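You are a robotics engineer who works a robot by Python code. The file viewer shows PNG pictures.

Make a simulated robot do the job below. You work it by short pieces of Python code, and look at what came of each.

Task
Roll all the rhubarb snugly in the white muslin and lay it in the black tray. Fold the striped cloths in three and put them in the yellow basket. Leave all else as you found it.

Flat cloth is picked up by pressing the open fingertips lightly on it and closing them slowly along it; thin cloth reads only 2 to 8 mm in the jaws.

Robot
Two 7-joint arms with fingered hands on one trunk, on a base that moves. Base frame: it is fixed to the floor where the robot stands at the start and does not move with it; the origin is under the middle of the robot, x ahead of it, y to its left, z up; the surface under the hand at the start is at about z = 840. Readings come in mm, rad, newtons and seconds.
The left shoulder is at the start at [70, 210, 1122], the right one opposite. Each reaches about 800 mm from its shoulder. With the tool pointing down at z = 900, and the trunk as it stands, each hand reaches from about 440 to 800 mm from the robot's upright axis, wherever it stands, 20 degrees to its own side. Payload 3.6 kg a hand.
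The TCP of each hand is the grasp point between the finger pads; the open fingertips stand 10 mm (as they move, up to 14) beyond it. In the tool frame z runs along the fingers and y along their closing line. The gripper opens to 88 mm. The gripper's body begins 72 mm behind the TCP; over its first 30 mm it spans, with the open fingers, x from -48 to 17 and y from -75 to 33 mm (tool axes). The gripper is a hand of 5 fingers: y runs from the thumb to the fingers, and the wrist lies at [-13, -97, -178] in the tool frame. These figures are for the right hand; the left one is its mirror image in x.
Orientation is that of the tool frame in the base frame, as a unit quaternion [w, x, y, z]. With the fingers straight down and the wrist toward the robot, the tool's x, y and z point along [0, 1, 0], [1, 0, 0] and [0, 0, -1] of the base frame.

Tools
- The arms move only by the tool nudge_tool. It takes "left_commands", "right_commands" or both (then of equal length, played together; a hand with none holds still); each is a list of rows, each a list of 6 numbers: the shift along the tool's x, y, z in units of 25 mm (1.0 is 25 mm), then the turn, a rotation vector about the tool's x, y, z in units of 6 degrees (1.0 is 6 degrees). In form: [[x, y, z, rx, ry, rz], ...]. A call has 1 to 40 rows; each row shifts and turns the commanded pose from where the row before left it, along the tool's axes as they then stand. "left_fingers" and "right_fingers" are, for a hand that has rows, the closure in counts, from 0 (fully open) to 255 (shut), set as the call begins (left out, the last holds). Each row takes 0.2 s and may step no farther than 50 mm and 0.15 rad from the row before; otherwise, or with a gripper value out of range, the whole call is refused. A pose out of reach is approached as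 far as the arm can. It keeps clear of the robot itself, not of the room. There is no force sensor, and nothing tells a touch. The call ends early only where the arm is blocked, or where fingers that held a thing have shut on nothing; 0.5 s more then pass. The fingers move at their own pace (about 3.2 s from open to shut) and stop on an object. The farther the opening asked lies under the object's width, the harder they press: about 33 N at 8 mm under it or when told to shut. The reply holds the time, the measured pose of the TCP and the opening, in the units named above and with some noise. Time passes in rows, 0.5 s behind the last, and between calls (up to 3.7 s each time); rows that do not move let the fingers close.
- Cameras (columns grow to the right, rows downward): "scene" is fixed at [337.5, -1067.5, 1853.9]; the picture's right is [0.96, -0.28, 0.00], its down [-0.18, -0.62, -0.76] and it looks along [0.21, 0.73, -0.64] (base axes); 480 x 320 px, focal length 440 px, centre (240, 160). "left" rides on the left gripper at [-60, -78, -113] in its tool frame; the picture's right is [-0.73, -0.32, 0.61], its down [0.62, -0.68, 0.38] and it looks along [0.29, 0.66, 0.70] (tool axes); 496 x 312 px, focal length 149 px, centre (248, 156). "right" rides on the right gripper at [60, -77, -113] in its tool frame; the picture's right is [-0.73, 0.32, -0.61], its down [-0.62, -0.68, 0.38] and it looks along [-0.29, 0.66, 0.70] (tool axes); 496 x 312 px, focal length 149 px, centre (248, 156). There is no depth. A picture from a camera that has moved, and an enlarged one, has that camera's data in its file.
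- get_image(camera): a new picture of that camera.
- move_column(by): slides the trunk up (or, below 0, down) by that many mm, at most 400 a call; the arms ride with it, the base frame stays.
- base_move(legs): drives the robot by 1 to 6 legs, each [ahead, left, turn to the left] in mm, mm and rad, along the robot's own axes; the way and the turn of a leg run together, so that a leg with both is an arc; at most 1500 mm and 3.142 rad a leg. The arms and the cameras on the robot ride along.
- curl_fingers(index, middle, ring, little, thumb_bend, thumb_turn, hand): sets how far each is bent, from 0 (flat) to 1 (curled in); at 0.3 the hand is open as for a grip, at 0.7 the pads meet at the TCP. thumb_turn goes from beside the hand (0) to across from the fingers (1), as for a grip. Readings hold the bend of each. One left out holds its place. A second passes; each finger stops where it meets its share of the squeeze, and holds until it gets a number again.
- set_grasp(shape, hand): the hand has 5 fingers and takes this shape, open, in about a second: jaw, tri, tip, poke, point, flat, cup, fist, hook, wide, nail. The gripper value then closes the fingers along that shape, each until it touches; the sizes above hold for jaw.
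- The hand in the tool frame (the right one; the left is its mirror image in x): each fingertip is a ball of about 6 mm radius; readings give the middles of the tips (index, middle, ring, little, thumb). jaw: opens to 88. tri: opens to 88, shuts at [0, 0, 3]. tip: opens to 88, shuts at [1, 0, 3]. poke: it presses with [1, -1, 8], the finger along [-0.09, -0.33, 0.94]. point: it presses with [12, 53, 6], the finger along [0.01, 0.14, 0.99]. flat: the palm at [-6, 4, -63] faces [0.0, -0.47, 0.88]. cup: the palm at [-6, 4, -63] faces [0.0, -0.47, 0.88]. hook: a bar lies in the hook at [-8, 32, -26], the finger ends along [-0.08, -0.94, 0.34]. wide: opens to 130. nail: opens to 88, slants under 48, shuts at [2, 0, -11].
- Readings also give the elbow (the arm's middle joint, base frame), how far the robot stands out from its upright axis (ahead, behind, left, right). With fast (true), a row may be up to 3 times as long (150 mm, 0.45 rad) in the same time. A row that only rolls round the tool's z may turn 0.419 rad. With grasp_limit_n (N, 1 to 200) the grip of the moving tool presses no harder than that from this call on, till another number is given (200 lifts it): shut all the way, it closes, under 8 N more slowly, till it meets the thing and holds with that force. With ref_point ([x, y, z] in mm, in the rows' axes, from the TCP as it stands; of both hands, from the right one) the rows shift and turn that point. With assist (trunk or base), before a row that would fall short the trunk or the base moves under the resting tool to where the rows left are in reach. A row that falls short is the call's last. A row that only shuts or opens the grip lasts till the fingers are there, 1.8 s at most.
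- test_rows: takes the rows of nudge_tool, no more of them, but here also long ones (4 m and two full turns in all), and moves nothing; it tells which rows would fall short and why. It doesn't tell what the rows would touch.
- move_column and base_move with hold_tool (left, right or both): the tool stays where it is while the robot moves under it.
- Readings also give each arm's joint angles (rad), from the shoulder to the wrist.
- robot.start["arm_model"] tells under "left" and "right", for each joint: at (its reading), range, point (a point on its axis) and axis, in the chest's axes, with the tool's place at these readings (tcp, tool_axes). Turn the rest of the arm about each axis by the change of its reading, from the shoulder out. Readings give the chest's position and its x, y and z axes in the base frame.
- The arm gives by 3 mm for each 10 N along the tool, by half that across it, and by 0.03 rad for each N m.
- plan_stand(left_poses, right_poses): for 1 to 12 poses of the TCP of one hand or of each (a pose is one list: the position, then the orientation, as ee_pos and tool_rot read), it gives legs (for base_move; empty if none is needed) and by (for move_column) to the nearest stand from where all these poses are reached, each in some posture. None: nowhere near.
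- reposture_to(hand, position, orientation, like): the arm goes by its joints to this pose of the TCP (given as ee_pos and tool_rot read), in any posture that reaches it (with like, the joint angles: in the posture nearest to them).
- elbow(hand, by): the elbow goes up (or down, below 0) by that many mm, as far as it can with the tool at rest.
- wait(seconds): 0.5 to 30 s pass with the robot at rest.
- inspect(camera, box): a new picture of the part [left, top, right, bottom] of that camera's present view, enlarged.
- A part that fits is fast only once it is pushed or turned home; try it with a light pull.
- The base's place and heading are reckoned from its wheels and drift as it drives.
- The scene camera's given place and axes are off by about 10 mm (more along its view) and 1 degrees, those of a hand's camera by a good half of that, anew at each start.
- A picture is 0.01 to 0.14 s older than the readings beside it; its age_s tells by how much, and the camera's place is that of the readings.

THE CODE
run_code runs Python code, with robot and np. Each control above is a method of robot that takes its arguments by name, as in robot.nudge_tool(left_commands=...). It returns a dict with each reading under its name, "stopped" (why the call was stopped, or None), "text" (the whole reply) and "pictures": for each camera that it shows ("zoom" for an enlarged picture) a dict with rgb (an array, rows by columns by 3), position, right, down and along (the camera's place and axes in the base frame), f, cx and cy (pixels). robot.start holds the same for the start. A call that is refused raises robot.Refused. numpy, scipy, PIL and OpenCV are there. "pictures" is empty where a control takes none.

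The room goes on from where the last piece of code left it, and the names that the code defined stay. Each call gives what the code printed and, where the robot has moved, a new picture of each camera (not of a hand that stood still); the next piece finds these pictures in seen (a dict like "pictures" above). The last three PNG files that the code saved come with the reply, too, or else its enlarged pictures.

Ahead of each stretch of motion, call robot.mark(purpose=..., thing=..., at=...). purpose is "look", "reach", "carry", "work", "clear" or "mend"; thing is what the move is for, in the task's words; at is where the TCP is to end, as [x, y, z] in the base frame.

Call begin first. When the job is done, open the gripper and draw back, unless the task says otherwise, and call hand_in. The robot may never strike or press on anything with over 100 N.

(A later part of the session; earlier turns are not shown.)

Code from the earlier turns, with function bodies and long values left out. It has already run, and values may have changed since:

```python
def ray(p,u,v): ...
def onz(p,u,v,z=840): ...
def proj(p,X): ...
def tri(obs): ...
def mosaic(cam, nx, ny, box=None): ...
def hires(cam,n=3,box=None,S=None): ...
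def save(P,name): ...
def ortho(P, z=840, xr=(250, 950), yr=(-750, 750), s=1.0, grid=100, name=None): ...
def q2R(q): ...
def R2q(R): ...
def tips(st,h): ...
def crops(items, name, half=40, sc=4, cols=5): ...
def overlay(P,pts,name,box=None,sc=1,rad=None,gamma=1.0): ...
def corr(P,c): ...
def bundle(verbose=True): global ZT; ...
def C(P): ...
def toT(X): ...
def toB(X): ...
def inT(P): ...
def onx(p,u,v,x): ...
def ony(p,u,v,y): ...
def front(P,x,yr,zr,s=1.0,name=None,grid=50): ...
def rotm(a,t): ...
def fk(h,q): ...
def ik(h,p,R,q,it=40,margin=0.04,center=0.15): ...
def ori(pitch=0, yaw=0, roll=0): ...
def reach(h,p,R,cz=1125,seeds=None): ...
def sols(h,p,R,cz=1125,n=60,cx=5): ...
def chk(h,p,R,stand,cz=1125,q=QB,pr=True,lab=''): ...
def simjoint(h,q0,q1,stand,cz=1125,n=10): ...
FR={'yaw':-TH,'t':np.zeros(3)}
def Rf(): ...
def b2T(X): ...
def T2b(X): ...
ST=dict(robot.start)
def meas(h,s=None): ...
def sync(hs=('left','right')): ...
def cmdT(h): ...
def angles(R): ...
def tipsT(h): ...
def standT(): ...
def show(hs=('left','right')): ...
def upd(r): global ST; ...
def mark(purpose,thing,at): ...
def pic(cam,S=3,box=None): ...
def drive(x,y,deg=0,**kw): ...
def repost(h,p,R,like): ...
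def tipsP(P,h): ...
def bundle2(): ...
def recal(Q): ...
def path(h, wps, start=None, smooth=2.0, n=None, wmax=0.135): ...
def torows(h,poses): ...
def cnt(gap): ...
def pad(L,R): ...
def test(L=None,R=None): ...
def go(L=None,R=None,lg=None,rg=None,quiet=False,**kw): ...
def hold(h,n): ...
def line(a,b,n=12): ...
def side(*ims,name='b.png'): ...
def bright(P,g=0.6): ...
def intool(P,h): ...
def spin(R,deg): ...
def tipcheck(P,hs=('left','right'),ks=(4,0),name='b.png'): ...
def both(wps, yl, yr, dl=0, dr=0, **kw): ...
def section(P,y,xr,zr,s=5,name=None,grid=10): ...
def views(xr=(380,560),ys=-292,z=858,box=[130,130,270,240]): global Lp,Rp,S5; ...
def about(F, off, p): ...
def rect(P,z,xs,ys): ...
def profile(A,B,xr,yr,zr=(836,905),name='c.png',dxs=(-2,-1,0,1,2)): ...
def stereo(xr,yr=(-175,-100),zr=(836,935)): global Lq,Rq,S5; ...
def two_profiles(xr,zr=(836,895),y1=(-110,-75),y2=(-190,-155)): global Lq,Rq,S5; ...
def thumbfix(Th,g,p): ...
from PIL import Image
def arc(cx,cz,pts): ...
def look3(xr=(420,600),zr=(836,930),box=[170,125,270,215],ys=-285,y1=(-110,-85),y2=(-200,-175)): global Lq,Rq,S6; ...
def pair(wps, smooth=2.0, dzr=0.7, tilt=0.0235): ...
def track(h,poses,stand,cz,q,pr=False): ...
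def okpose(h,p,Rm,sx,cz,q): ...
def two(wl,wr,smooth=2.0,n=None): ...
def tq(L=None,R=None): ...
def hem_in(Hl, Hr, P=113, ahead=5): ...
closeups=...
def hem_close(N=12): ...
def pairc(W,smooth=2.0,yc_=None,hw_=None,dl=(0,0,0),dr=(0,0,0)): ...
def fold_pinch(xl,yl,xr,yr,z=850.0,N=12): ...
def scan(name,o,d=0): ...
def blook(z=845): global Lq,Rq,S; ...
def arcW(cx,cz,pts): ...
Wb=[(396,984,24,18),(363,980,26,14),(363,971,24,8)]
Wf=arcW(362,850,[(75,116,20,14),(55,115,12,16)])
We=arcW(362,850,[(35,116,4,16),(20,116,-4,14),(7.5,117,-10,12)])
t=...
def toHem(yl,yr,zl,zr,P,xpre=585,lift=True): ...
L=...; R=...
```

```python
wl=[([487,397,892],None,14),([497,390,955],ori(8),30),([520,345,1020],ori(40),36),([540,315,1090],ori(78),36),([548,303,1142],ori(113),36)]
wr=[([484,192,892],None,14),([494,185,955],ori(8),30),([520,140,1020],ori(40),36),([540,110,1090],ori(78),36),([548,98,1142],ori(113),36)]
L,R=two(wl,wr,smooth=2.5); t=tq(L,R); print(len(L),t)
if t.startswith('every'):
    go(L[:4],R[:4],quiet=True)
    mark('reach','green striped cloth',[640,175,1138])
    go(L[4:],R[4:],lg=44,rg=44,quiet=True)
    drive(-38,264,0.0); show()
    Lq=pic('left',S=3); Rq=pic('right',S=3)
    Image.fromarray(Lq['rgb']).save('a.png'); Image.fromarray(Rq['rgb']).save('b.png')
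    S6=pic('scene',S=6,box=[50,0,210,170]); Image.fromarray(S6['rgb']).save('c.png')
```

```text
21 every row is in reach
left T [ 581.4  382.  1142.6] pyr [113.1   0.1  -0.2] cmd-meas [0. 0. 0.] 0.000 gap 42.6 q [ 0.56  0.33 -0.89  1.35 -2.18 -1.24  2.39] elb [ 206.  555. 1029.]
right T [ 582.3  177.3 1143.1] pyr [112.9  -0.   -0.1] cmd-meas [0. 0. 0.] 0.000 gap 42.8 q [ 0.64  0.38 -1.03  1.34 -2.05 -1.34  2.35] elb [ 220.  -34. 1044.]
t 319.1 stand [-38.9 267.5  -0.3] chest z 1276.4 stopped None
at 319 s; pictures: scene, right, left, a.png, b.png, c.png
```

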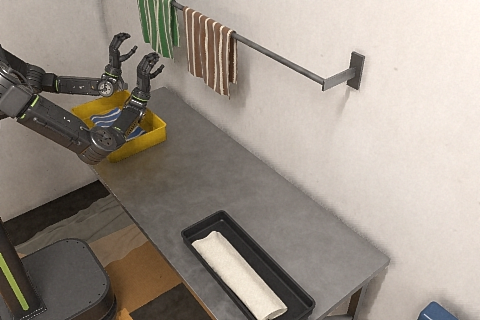

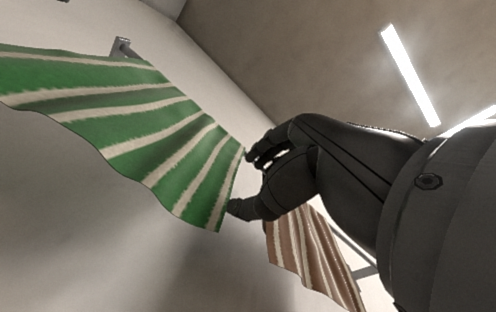

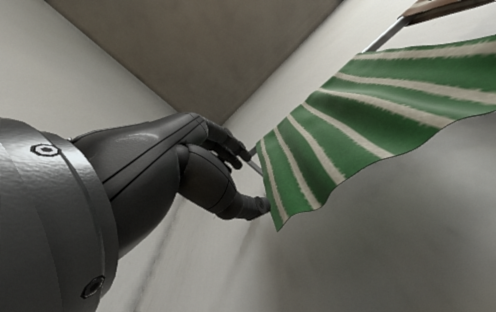

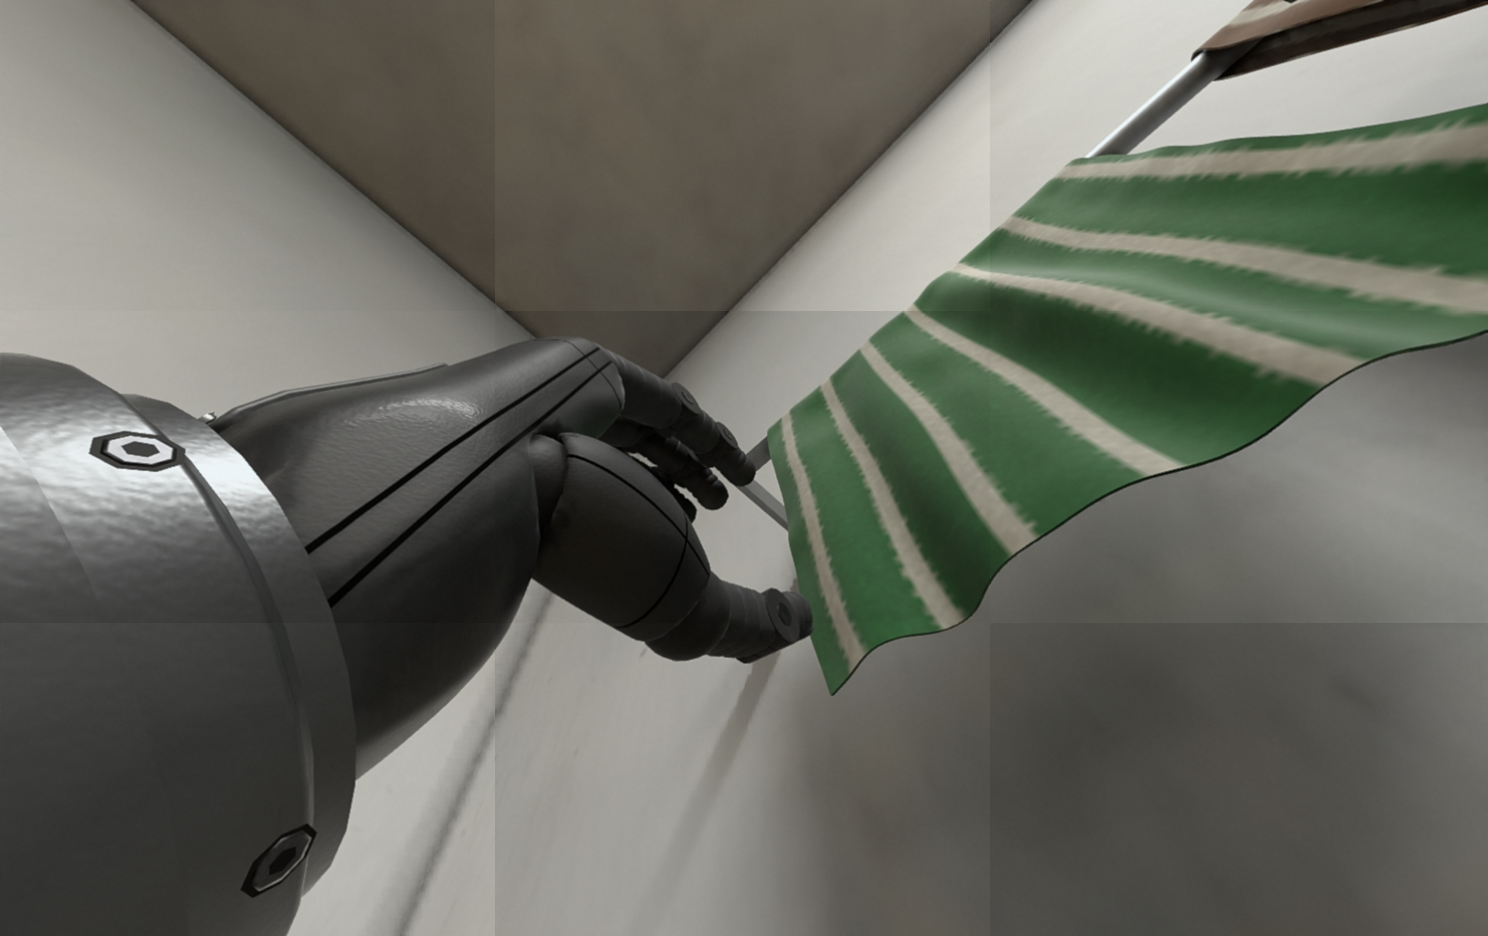

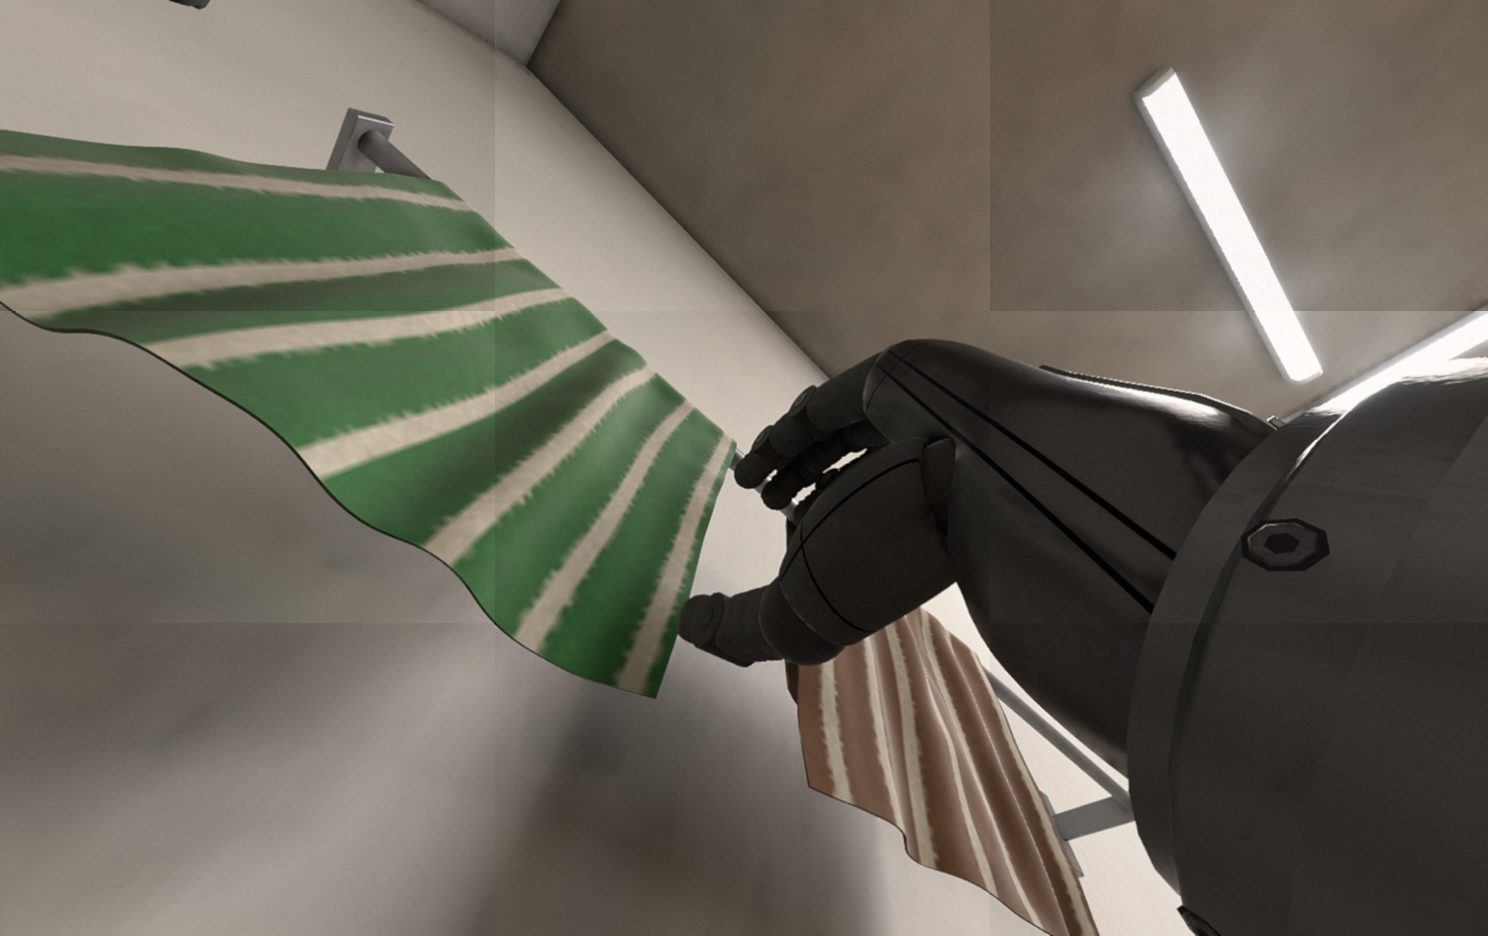

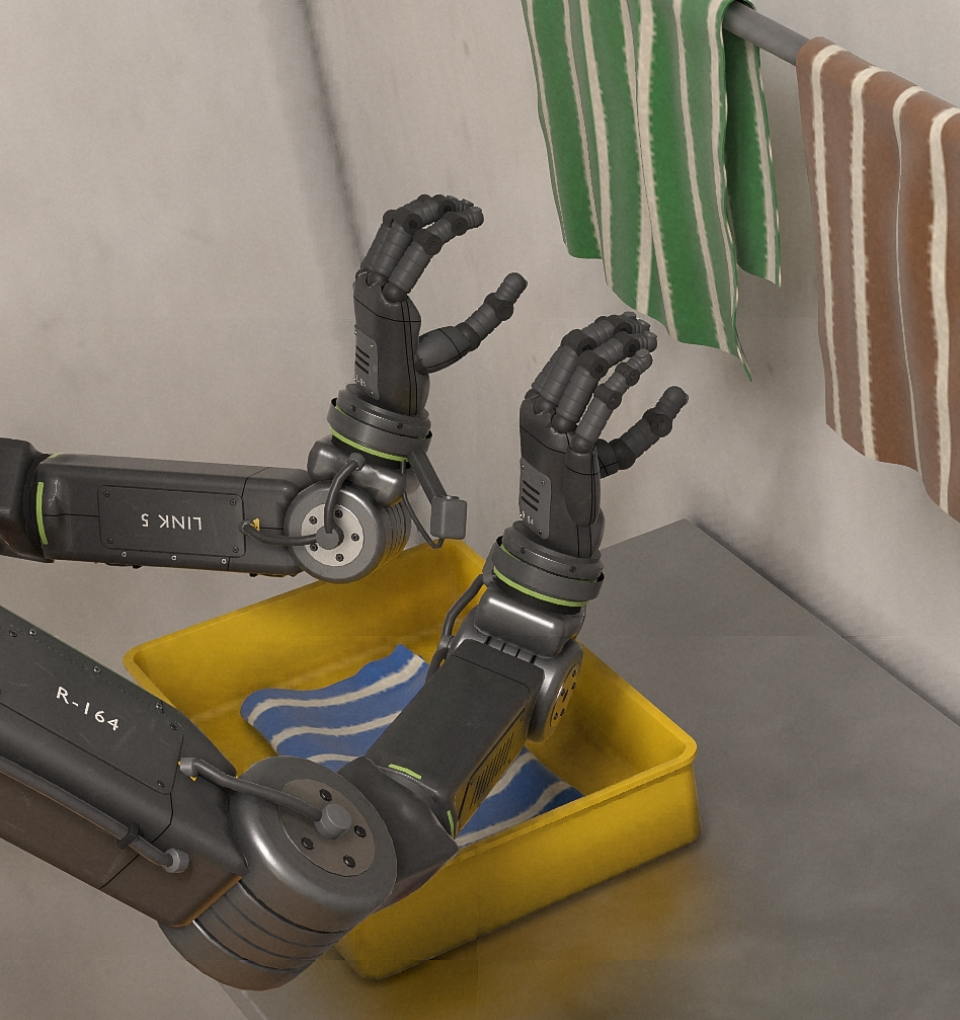

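```python
tipcheck(S6,ks=(4,),name='a.png')
pts={'cl':[(Lq,832,695),(S6,569,254)],'s1':[(Lq,856,665),(S6,565,243)],'s2':[(Lq,950,627),(Rq,15,305),(S6,598,258)],'s3':[(Lq,1022,548),(Rq,170,357),(S6,608,286)],
's4':[(Lq,1165,474),(Rq,310,468),(S6,640,312)],'s5':[(Lq,1345,374),(Rq,440,557),(S6,674,338)],'s6':[(Rq,526,645),(S6,722,350)],'s7':[(Rq,632,691),(S6,744,368)],'cr':[(Rq,656,697),(S6,751,380)]}
def hemtri(pts):
    prev=None
    for k,o in pts.items():
        X,e=tri(o); X2=tri([a for a in o if a[0] is not S6])[0] if len(o)==3 else None
        print(k,X.round(1),e,None if X2 is None else X2.round(1),None if prev is None else round(np.linalg.norm(X-prev),1)); prev=X
hemtri(pts)
side(Image.fromarray(ortho(Lq,1122,(590,690),(130,420),s=2.5,grid=20)),Image.fromarray(ortho(Rq,1122,(590,690),(130,420),s=2.5,grid=20)),name='b.png')
```

```text
left 4 513.9 279.5
right 4 677.3 394.5
cl [ 637.3  395.1 1120.4] [4.9, 4.9] None None
s1 [ 636.3  387.  1129. ] [0.2, 0.2] None 11.9
s2 [ 643.3  353.8 1128.4] [1.0, 1.7, 1.0] [ 648.1  355.8 1131.7] 34.0
s3 [ 629.6  321.  1126.5] [1.9, 1.2, 1.7] [ 633.   322.6 1130.2] 35.6
s4 [ 630.9  283.2 1122.5] [2.3, 1.1, 1.7] [ 635.   283.8 1126.4] 38.0
s5 [ 631.8  244.6 1120. ] [2.5, 0.8, 2.5] [ 635.2  244.3 1123.8] 38.8
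s6 [ 645.2  208.  1119.5] [0.4, 0.4] None 39.0
s7 [ 639.9  171.2 1122.1] [1.2, 1.2] None 37.2
cr [ 637.4  162.1 1120.8] [1.1, 1.1] None 9.6
at 319 s; pictures: a.png, b.png
```

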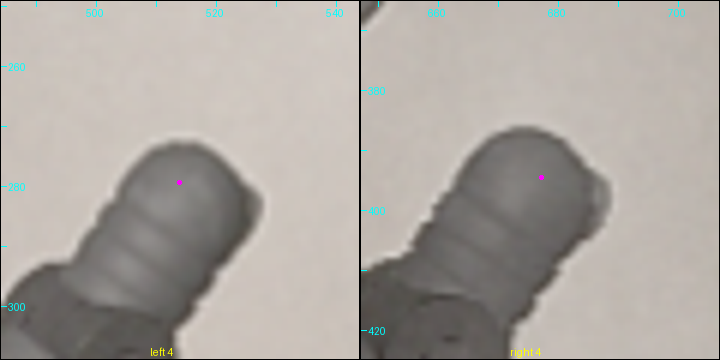

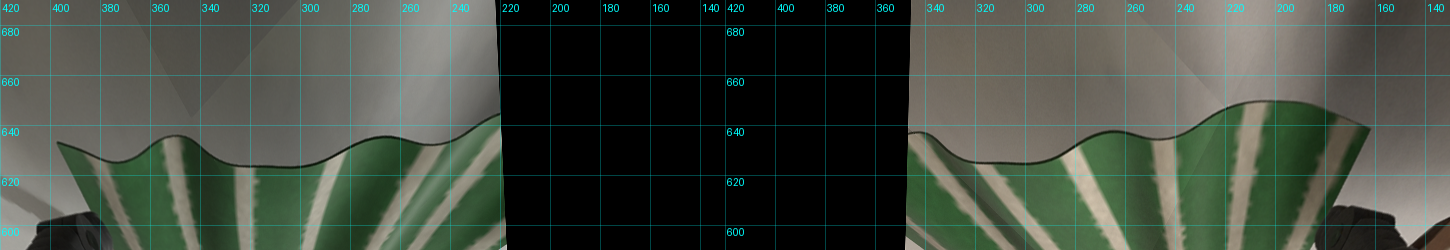

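```python
Hl=np.array([639,383,1133.]); Hr=np.array([650,178,1124.5])
L,R=hem_in(Hl,Hr); t=tq(L,R); print(t)
if t.startswith('every'):
    go(L,R); print(tipsT('left')[[0,1,4]].round(1).tolist(),tipsT('right')[[0,1,4]].round(1).tolist())
    closeups()
    S6=pic('scene',S=6,box=[110,10,210,100]); Image.fromarray(S6['rgb']).save('c.png')
```

```text
every row is in reach
left T [ 643.   384.1 1151.1] pyr [113.1   0.   -0.1] cmd-meas [ 1.  -1.1 -1.1] 0.002 gap 42.6 q [ 0.73  0.22 -0.9   1.03 -2.18 -1.27  2.54] elb [ 249.  524. 1057.]
right T [ 654.4  177.8 1141.5] pyr [113.2  -0.1  -0.1] cmd-meas [ 0.6  0.2 -0. ] 0.004 gap 42.8 q [ 0.78  0.18 -0.93  0.89 -2.17 -1.34  2.6 ] elb [ 260.   26. 1064.]
t 321.0 stand [-38.7 267.8  -0.3] chest z 1276.2 stopped None
[[634.5, 379.0, 1178.0], [634.1, 393.9, 1178.1], [656.2, 384.0, 1126.3]] [[646.4, 183.0, 1168.2], [645.9, 169.6, 1167.6], [668.1, 178.5, 1115.9]]
at 321 s; pictures: scene, right, left, b.png, c.png
```

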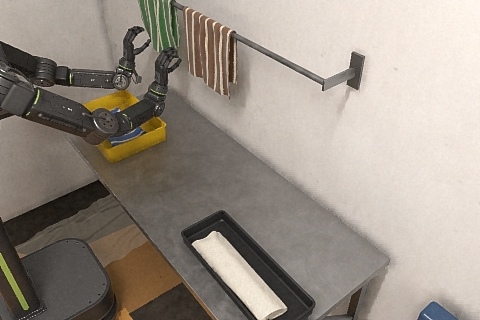

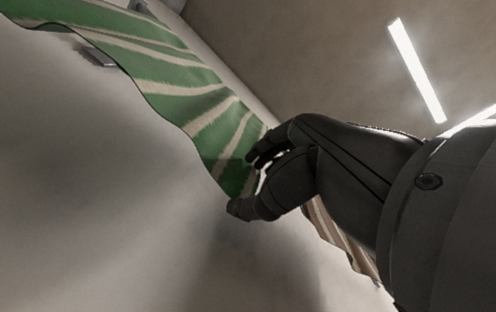

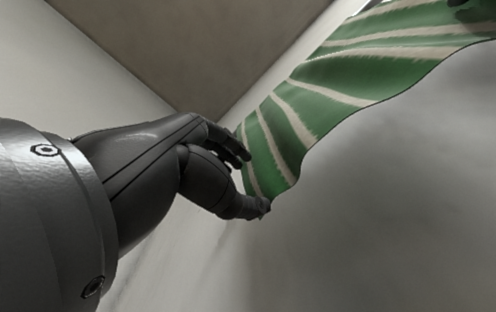

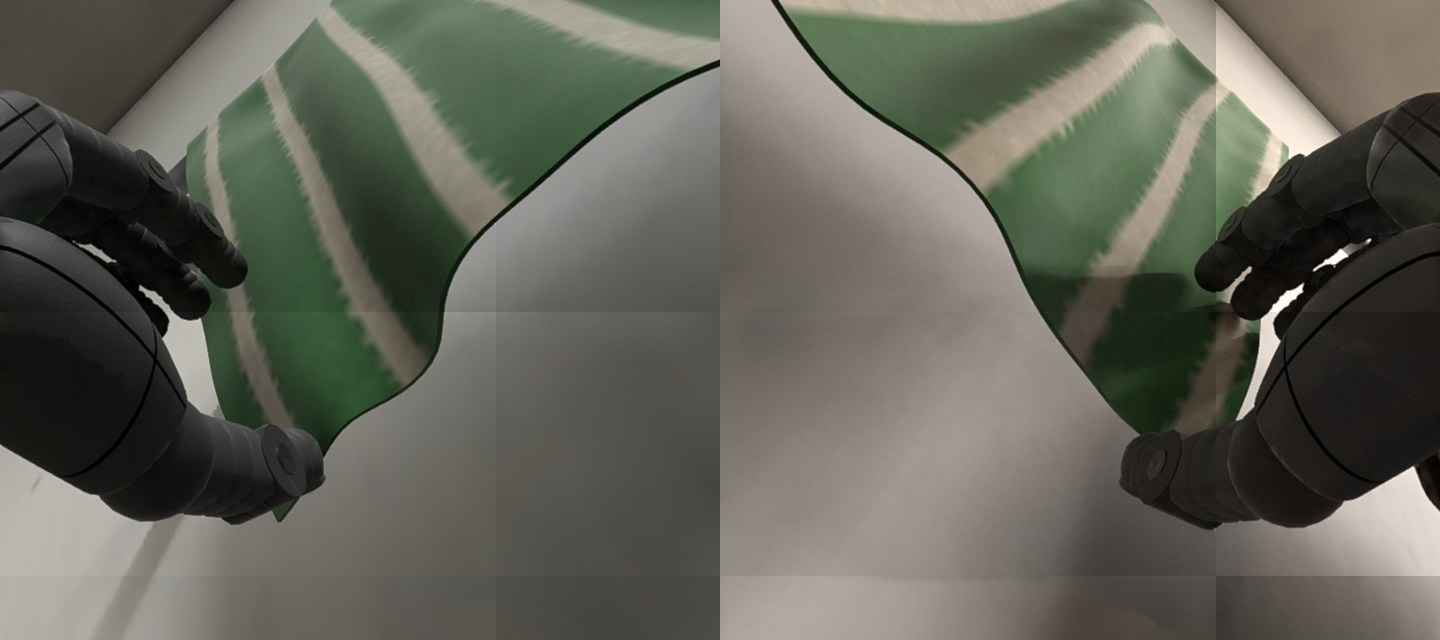

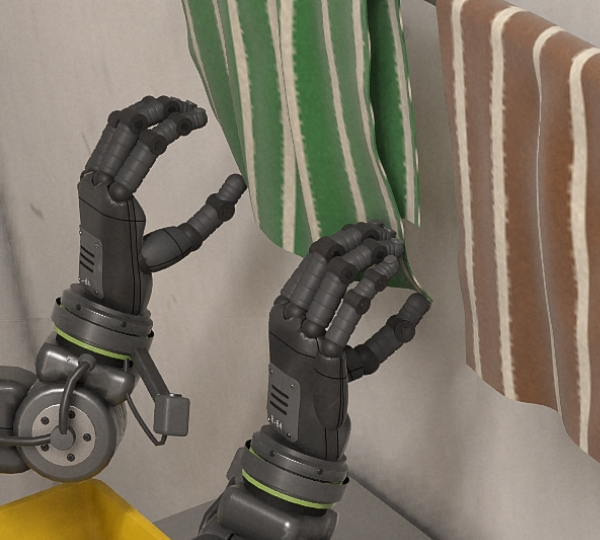

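```python
mark('mend','green striped cloth',[650,178,1134])
L,R=two([([643,384,1136],None,7),('hold',1),([643,384,1141],None,5)],[([651,178,1129],None,7),('hold',1),([651,178,1134],None,5)],smooth=1)
t=tq(L,R); print(t)
if t.startswith('every'):
    go(L,R); print(tipsT('left')[[0,1,4]].round(1).tolist(),tipsT('right')[[0,1,4]].round(1).tolist())
    closeups()
    S6=pic('scene',S=6,box=[110,10,210,100]); Image.fromarray(S6['rgb']).save('c.png')
```

```text
every row is in reach
left T [ 642.6  385.  1142.2] pyr [113.1   0.1  -0.2] cmd-meas [ 0.4 -1.  -1.2] 0.005 gap 42.6 q [ 0.73  0.22 -0.91  1.   -2.19 -1.3   2.55] elb [ 249.  521. 1056.]
right T [ 651.3  177.7 1133.8] pyr [113.2  -0.1  -0.1] cmd-meas [-0.3  0.3  0.2] 0.004 gap 42.8 q [ 0.77  0.18 -0.93  0.87 -2.17 -1.36  2.61] elb [ 258.   26. 1062.]
t 323.1 stand [-38.7 267.7  -0.3] chest z 1276.2 stopped None
[[634.3, 379.9, 1169.1], [633.8, 394.8, 1169.2], [655.8, 384.8, 1117.4]] [[643.3, 182.9, 1160.5], [642.8, 169.5, 1159.9], [665.0, 178.4, 1108.2]]
at 323 s; pictures: scene, right, left, b.png, c.png
```

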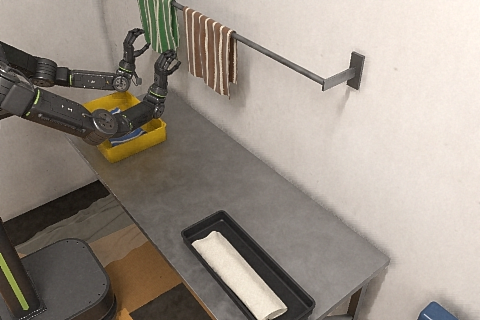

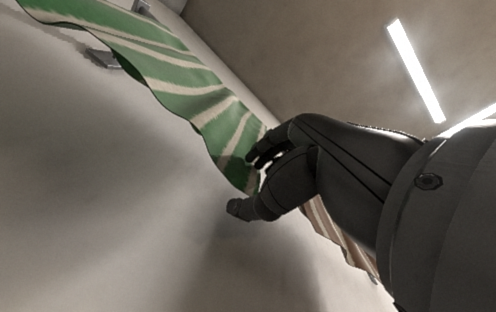

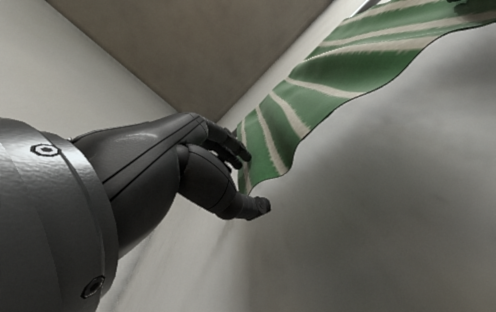

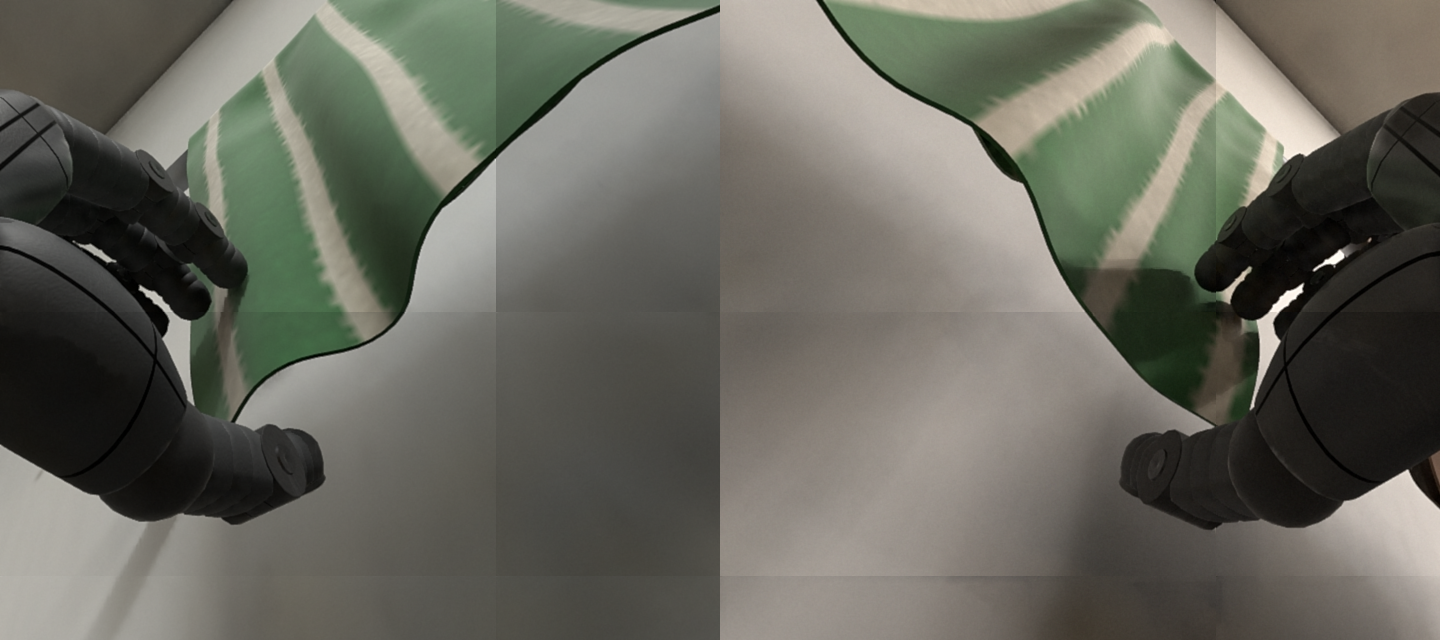

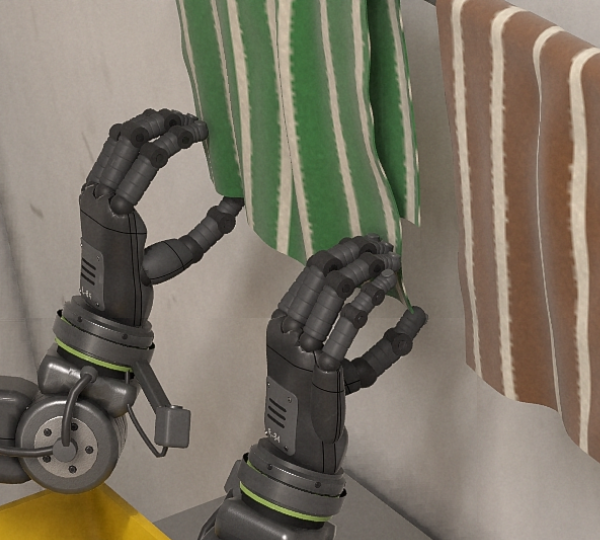

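```python
mark('reach','green striped cloth',[642,178,1140])
pl,_=cmdT('left'); pr,_=cmdT('right')
L=path('left',[(pl+[-8,0,6],None,1.7),('hold',2)],smooth=1); R=path('right',[(pr+[-9,0,6],None,1.7),('hold',2)],smooth=1,n=len(L))
go(L,R,lg=0,rg=0,grasp_limit_n=12); print(ST['left_fingertips'],ST['right_fingertips'])
closeups()
S6=pic('scene',S=6,box=[110,10,210,100]); Image.fromarray(S6['rgb']).save('c.png')
```

```text
left T [ 635.   385.2 1147.8] pyr [113.1   0.1  -0.2] cmd-meas [ 0.  -1.2 -0.8] 0.005 gap 0.0 q [ 0.71  0.24 -0.9   1.08 -2.18 -1.27  2.52] elb [ 244.  529. 1053.]
right T [ 640.8  177.5 1140.7] pyr [113.    0.    0.1] cmd-meas [ 1.2  0.5 -0.7] 0.002 gap 0.0 q [ 0.73  0.22 -0.92  0.99 -2.16 -1.32  2.56] elb [ 249.   13. 1056.]
t 328.0 stand [-38.7 267.7  -0.3] chest z 1276.2 stopped None
[[-2.6, 3.1, 3.0], [10.8, 0.7, 4.2], [24.3, -1.4, 0.1], [35.6, 0.3, -9.8], [3.1, -6.0, 2.8]] [[6.1, 0.9, 3.1], [-7.8, 3.0, 5.1], [-23.4, -2.0, 0.7], [-36.0, 0.4, -9.1], [-0.3, -9.9, 4.7]]
at 328 s; pictures: scene, right, left, b.png, c.png
```

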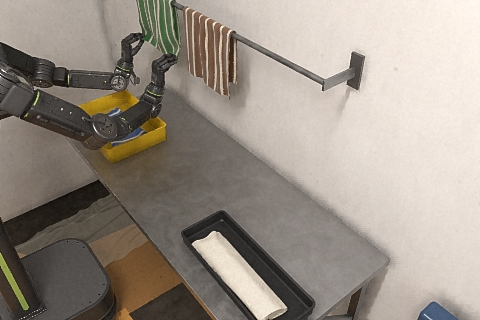

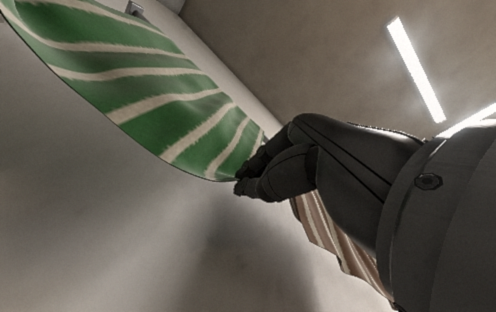

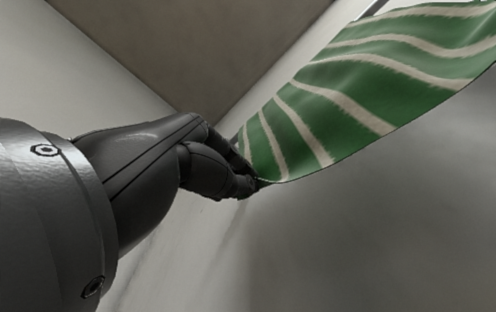

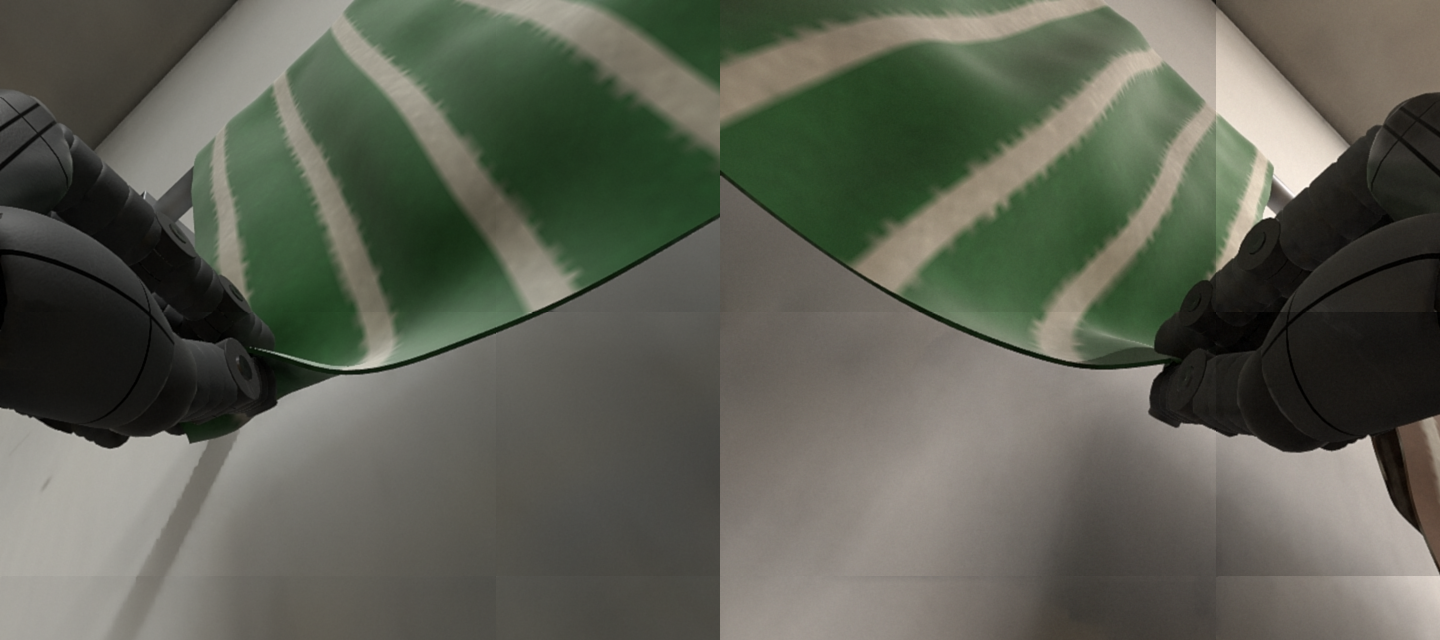

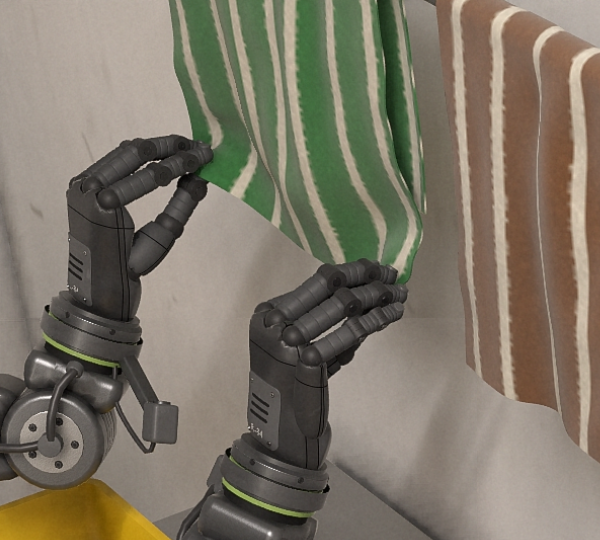

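```python
def sym(W,y,h,smooth=2.0,fade=6,dl=(0,0,0),dr=(0,0,0)):
    # W: (x,z,pitch,v[,y]); one path for the midpoint, the hands keep h to each side
    (pl,Rl),(pr,Rr)=cmdT('left'),cmdT('right'); m=(pl+pr)/2
    M=path('left',[w if isinstance(w[0],str) else ([w[0],w[4] if len(w)>4 else y,w[1]],ori(w[2]),w[3]) for w in W],start=(m,Rl),smooth=smooth)
    L=[];R=[]; f0=min(fade,len(M))
    for k,(p,Rm) in enumerate(M):
        f=min(1,(k+1)/f0); f=f*f*(3-2*f)
        L.append((p+(1-f)*(pl-m)+f*(np.array([0,h,0])+dl),Rm)); R.append((p+(1-f)*(pr-m)+f*(np.array([0,-h,0])+dr),Rm))
    return L,R
W=[(595,1170,110,20),(530,1290,104,36),(465,1440,100,38),(402,1572,98,32)]
L,R=sym(W,281,108,smooth=2.5); t=tq(L,R); print(len(L),t)
if t.startswith('every'):
    mark('carry','green striped cloth',[402,173,1572])
    go(L,R); print(ST['left_fingertips'],ST['right_fingertips'])
    closeups()
```

```text
18 every row is in reach
left T [ 401.5  390.9 1571.9] pyr [98.  -0.2  0.2] cmd-meas [ 0.5 -1.9  0.1] 0.005 gap 0.0 q [ 1.36  0.26 -0.53  2.4  -0.3  -1.4   0.54] elb [ 331.  541. 1235.]
right T [ 401.5  171.9 1572.4] pyr [98.1  0.1 -0.1] cmd-meas [ 0.5  1.1 -0.4] 0.002 gap 0.0 q [ 1.3   0.19 -0.45  2.42 -0.32 -1.37  0.46] elb [ 332.   11. 1215.]
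t 332.9 stand [-38.8 267.6  -0.3] chest z 1277.3 stopped None
[[-2.2, 2.0, 4.2], [9.8, 1.2, 5.1], [24.3, -1.4, 0.1], [35.6, 0.3, -9.8], [3.1, -6.0, 2.8]] [[6.1, 0.9, 3.1], [-7.8, 3.0, 5.1], [-23.4, -2.0, 0.7], [-36.0, 0.4, -9.1], [-0.3, -9.9, 4.7]]
at 335 s; pictures: scene, right, left, b.png
```

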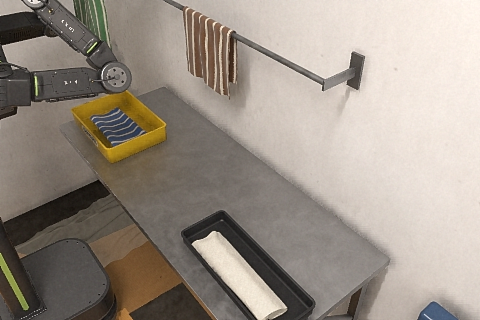

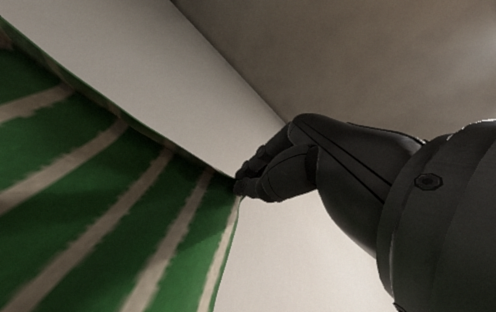

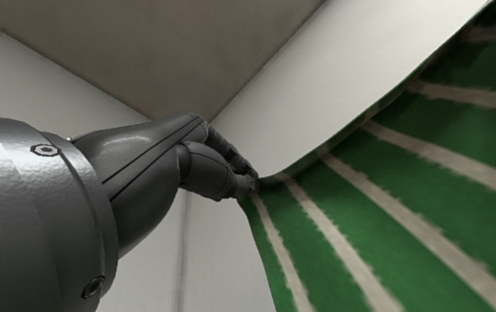

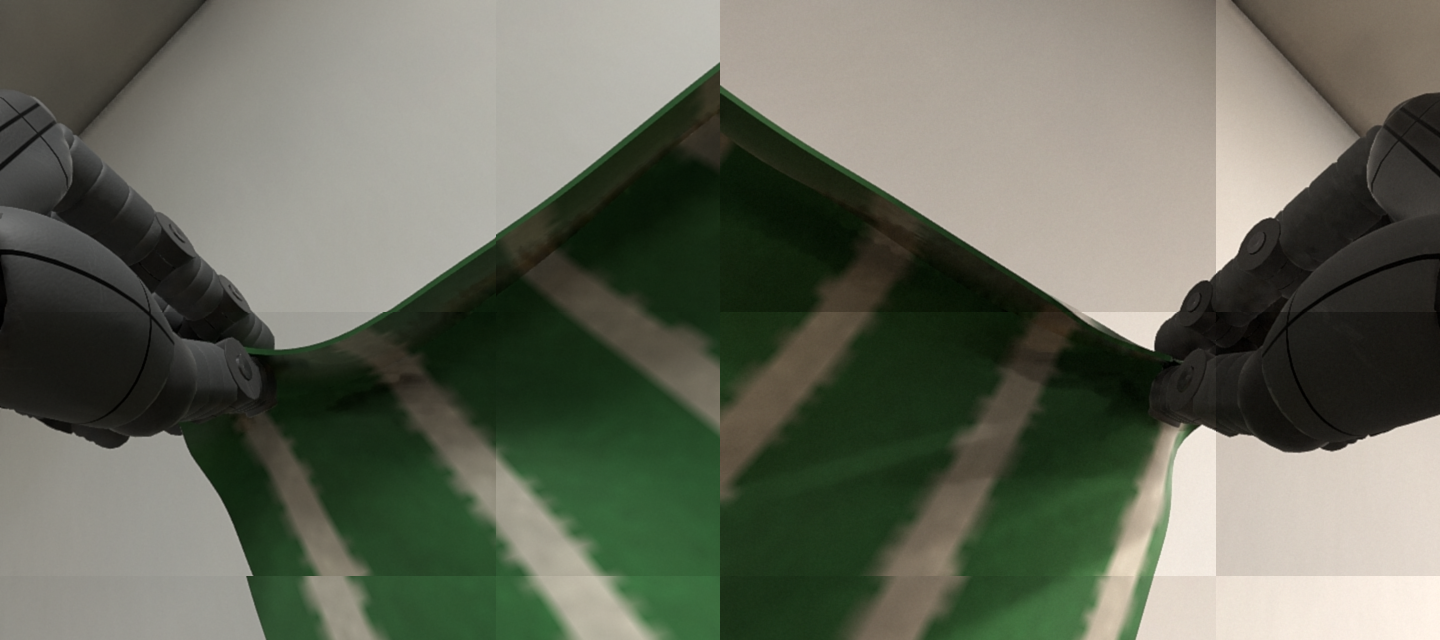

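```python
drive(-55,-82,0.0); show()
yc=-72; hw=109
mark('work','green striped cloth',[512,yc-hw,1165])
L,R=sym([(450,1450,104,36),(458,1340,104,34),(440,1275,102,22),(437,1245,102,12),(512,1165,92,18)],yc,hw,smooth=2.5)
t=tq(L,R); print(len(L),t)
if t.startswith('every'):
    go(L,R)
    S6=pic('scene',S=5,box=[100,20,290,220]); Image.fromarray(S6['rgb']).save('c.png')
    side(Image.fromarray(ortho(S6,842,(380,640),(-260,140),s=2,grid=20)),section(S6,-205,(440,600),(830,1190),s=1.5,grid=20),name='a.png')
    tipcheck(S6,ks=(4,0,3),name='b.png')
```

```text
left T [ 381.9   47.5 1573.3] pyr [97.9 -0.5  0.3] cmd-meas [0. 0. 0.] 0.000 gap 0.0 q [ 1.31  0.32 -0.47  2.38 -0.26 -1.33  0.57] elb [ 307.  221. 1221.]
right T [ 379.7 -171.7 1573.2] pyr [98.1 -0.3  0.2] cmd-meas [0. 0. 0.] 0.000 gap 0.0 q [ 1.29  0.15 -0.5   2.35 -0.38 -1.33  0.48] elb [ 311. -316. 1213.]
t 341.1 stand [-56.4 -72.4  -0.4] chest z 1275.7 stopped None
22 every row is in reach
left T [ 512.8   38.3 1165. ] pyr [92.  -0.2 -0.1] cmd-meas [-0.8 -1.3 -0. ] 0.004 gap 0.0 q [ 0.29  0.41 -0.67  1.91 -1.74 -0.79  1.88] elb [ 120.  246. 1002.]
right T [ 513.3 -177.5 1163.8] pyr [92.   0.  -0.1] cmd-meas [-1.3 -3.5  1.2] 0.002 gap 0.0 q [ 0.26  0.32 -0.61  1.89 -1.83 -0.7   1.9 ] elb [ 109. -361.  991.]
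t 347.2 stand [-56.4 -72.4  -0.4] chest z 1275.3 stopped None
left 4 307.4 284.2
left 0 311.5 275.7
left 3 264.1 263.5
right 4 500.6 430.9
right 0 490.4 412.1
right 3 514.0 450.9
at 348 s; pictures: scene, right, left, c.png, a.png, b.png
```

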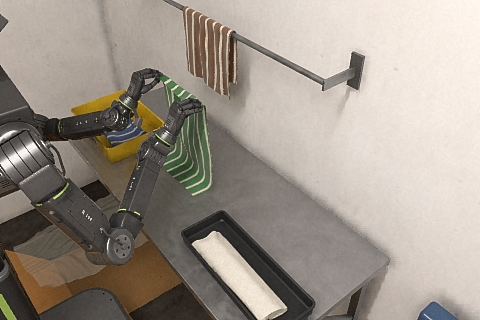

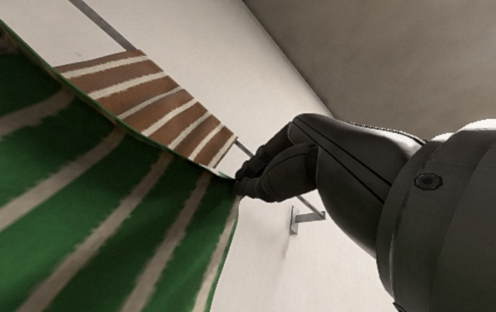

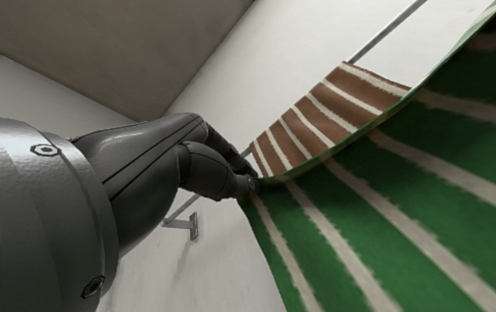

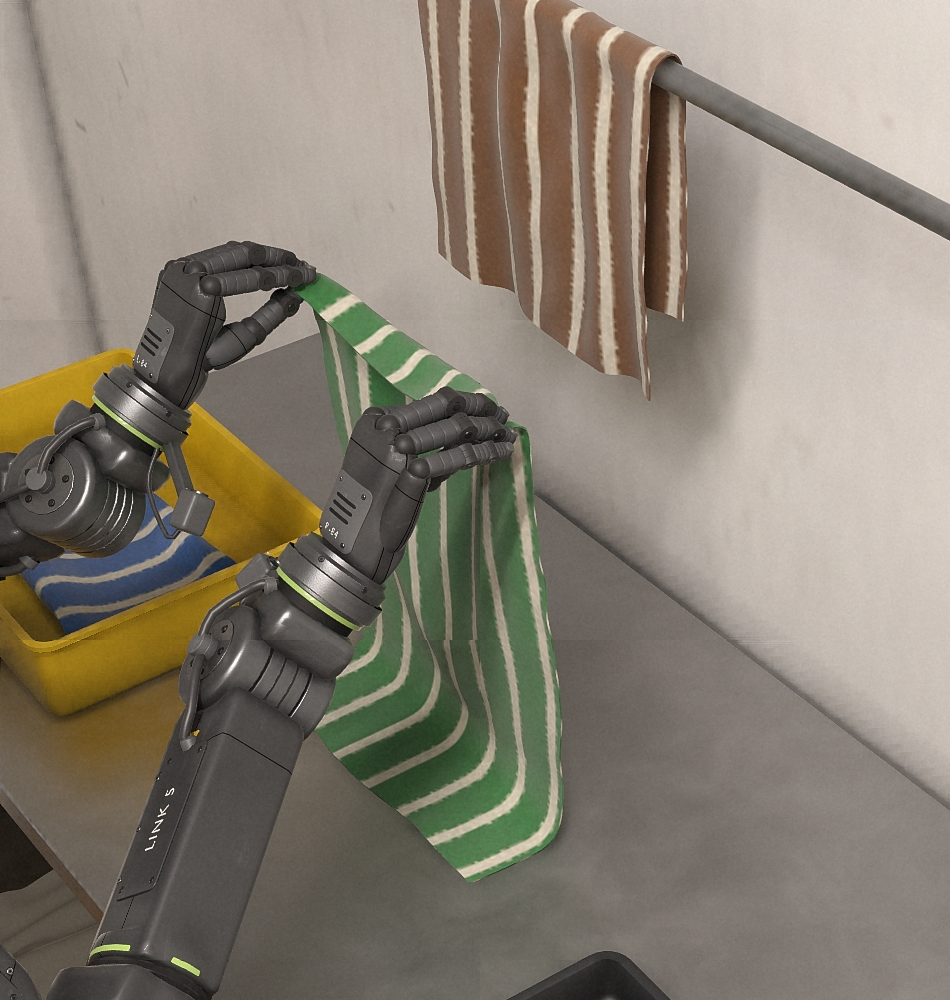

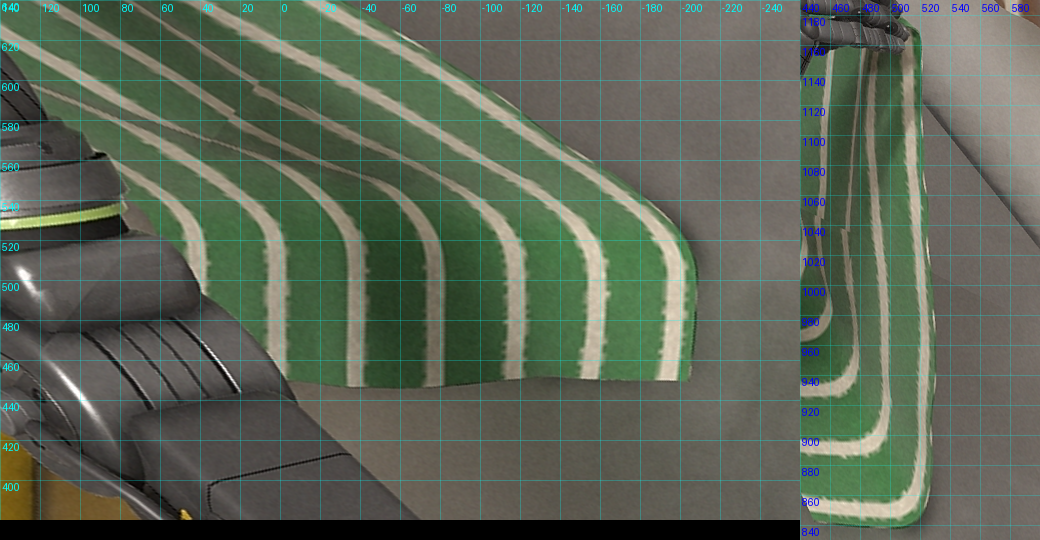

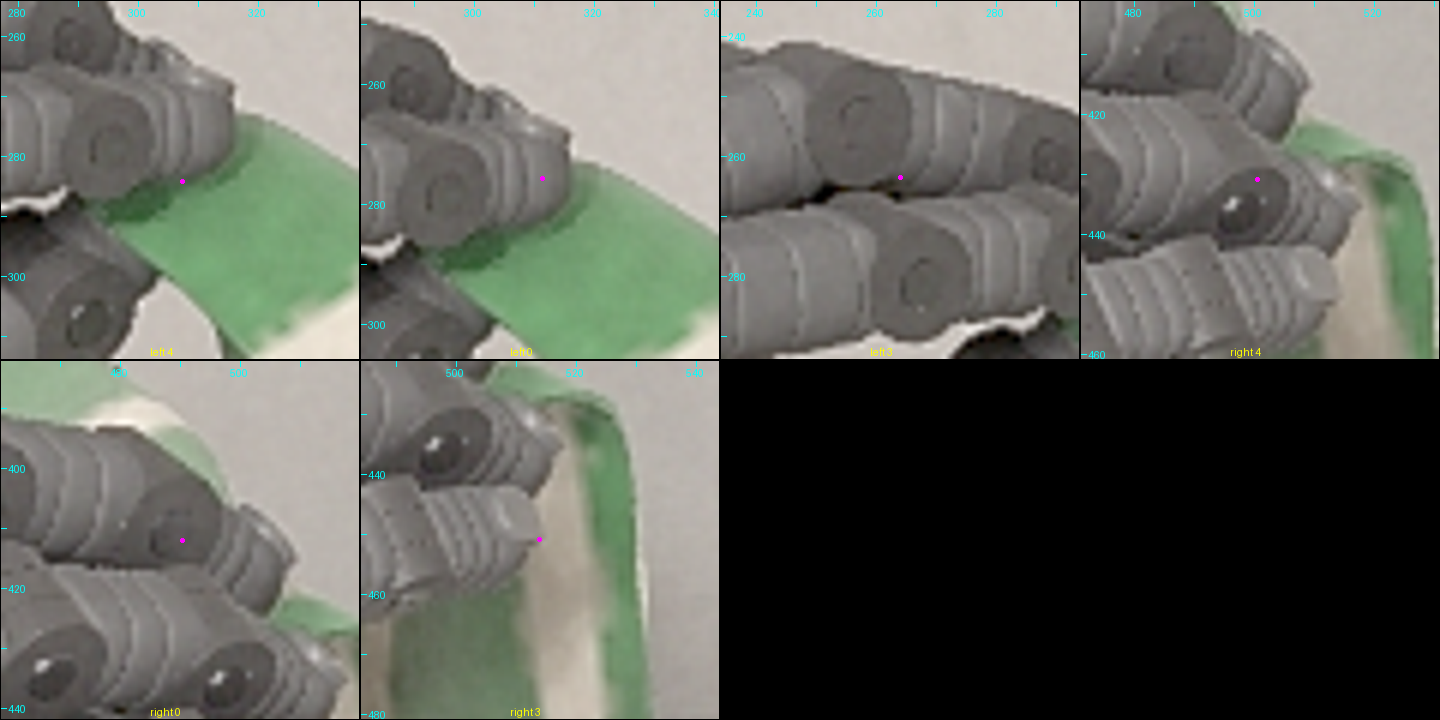

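```python
FR['t']=np.array([2.0,-2.0,0]); show()
yc=-70; hw=108
mark('work','green striped cloth',[320,yc-hw,864])
W=[(549,1123,80,18),('hold',1),(448,1018,64,22),(408,1001,58,22),(364,932,50,22),(336,886,45,18),(320,864,42,12)]
L,R=sym(W,yc,hw,smooth=1.5); t=tq(L,R); print(len(L),t)
if t.startswith('every'):
    go(L,R)
    S6=pic('scene',S=5,box=[90,80,280,230]); Image.fromarray(S6['rgb']).save('c.png')
    side(Image.fromarray(ortho(S6,843,(290,640),(-260,140),s=2,grid=20)),section(S6,-207,(430,620),(830,960),s=3.5),name='a.png')
```

```text
left T [ 507.8   42.8 1165. ] pyr [92.  -0.2 -0.1] cmd-meas [-0.8 -1.3 -0. ] 0.004 gap 0.0 q [ 0.29  0.41 -0.67  1.91 -1.74 -0.79  1.88] elb [ 115.  250. 1002.]
right T [ 508.3 -173.  1163.8] pyr [92.   0.  -0.1] cmd-meas [-1.3 -3.5  1.2] 0.002 gap 0.0 q [ 0.26  0.32 -0.61  1.89 -1.83 -0.7   1.9 ] elb [ 104. -357.  991.]
t 347.2 stand [-61.4 -67.9  -0.4] chest z 1275.3 stopped None
24 every row is in reach
left T [320.9  39.5 863.6] pyr [41.9 -0.2  0.3] cmd-meas [-0.9 -1.5  0.4] 0.006 gap 0.0 q [-0.34  0.47 -0.74  1.99 -1.35 -0.83  1.59] elb [-64. 267. 998.]
right T [ 321.1 -174.   863.7] pyr [41.9  0.   0. ] cmd-meas [-1.1 -4.   0.3] 0.002 gap 0.0 q [-0.44  0.33 -0.6   1.99 -1.42 -0.66  1.52] elb [ -97. -359.  994.]
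t 353.6 stand [-61.4 -67.9  -0.4] chest z 1275.2 stopped None
at 354 s; pictures: scene, right, left, c.png, a.png
```

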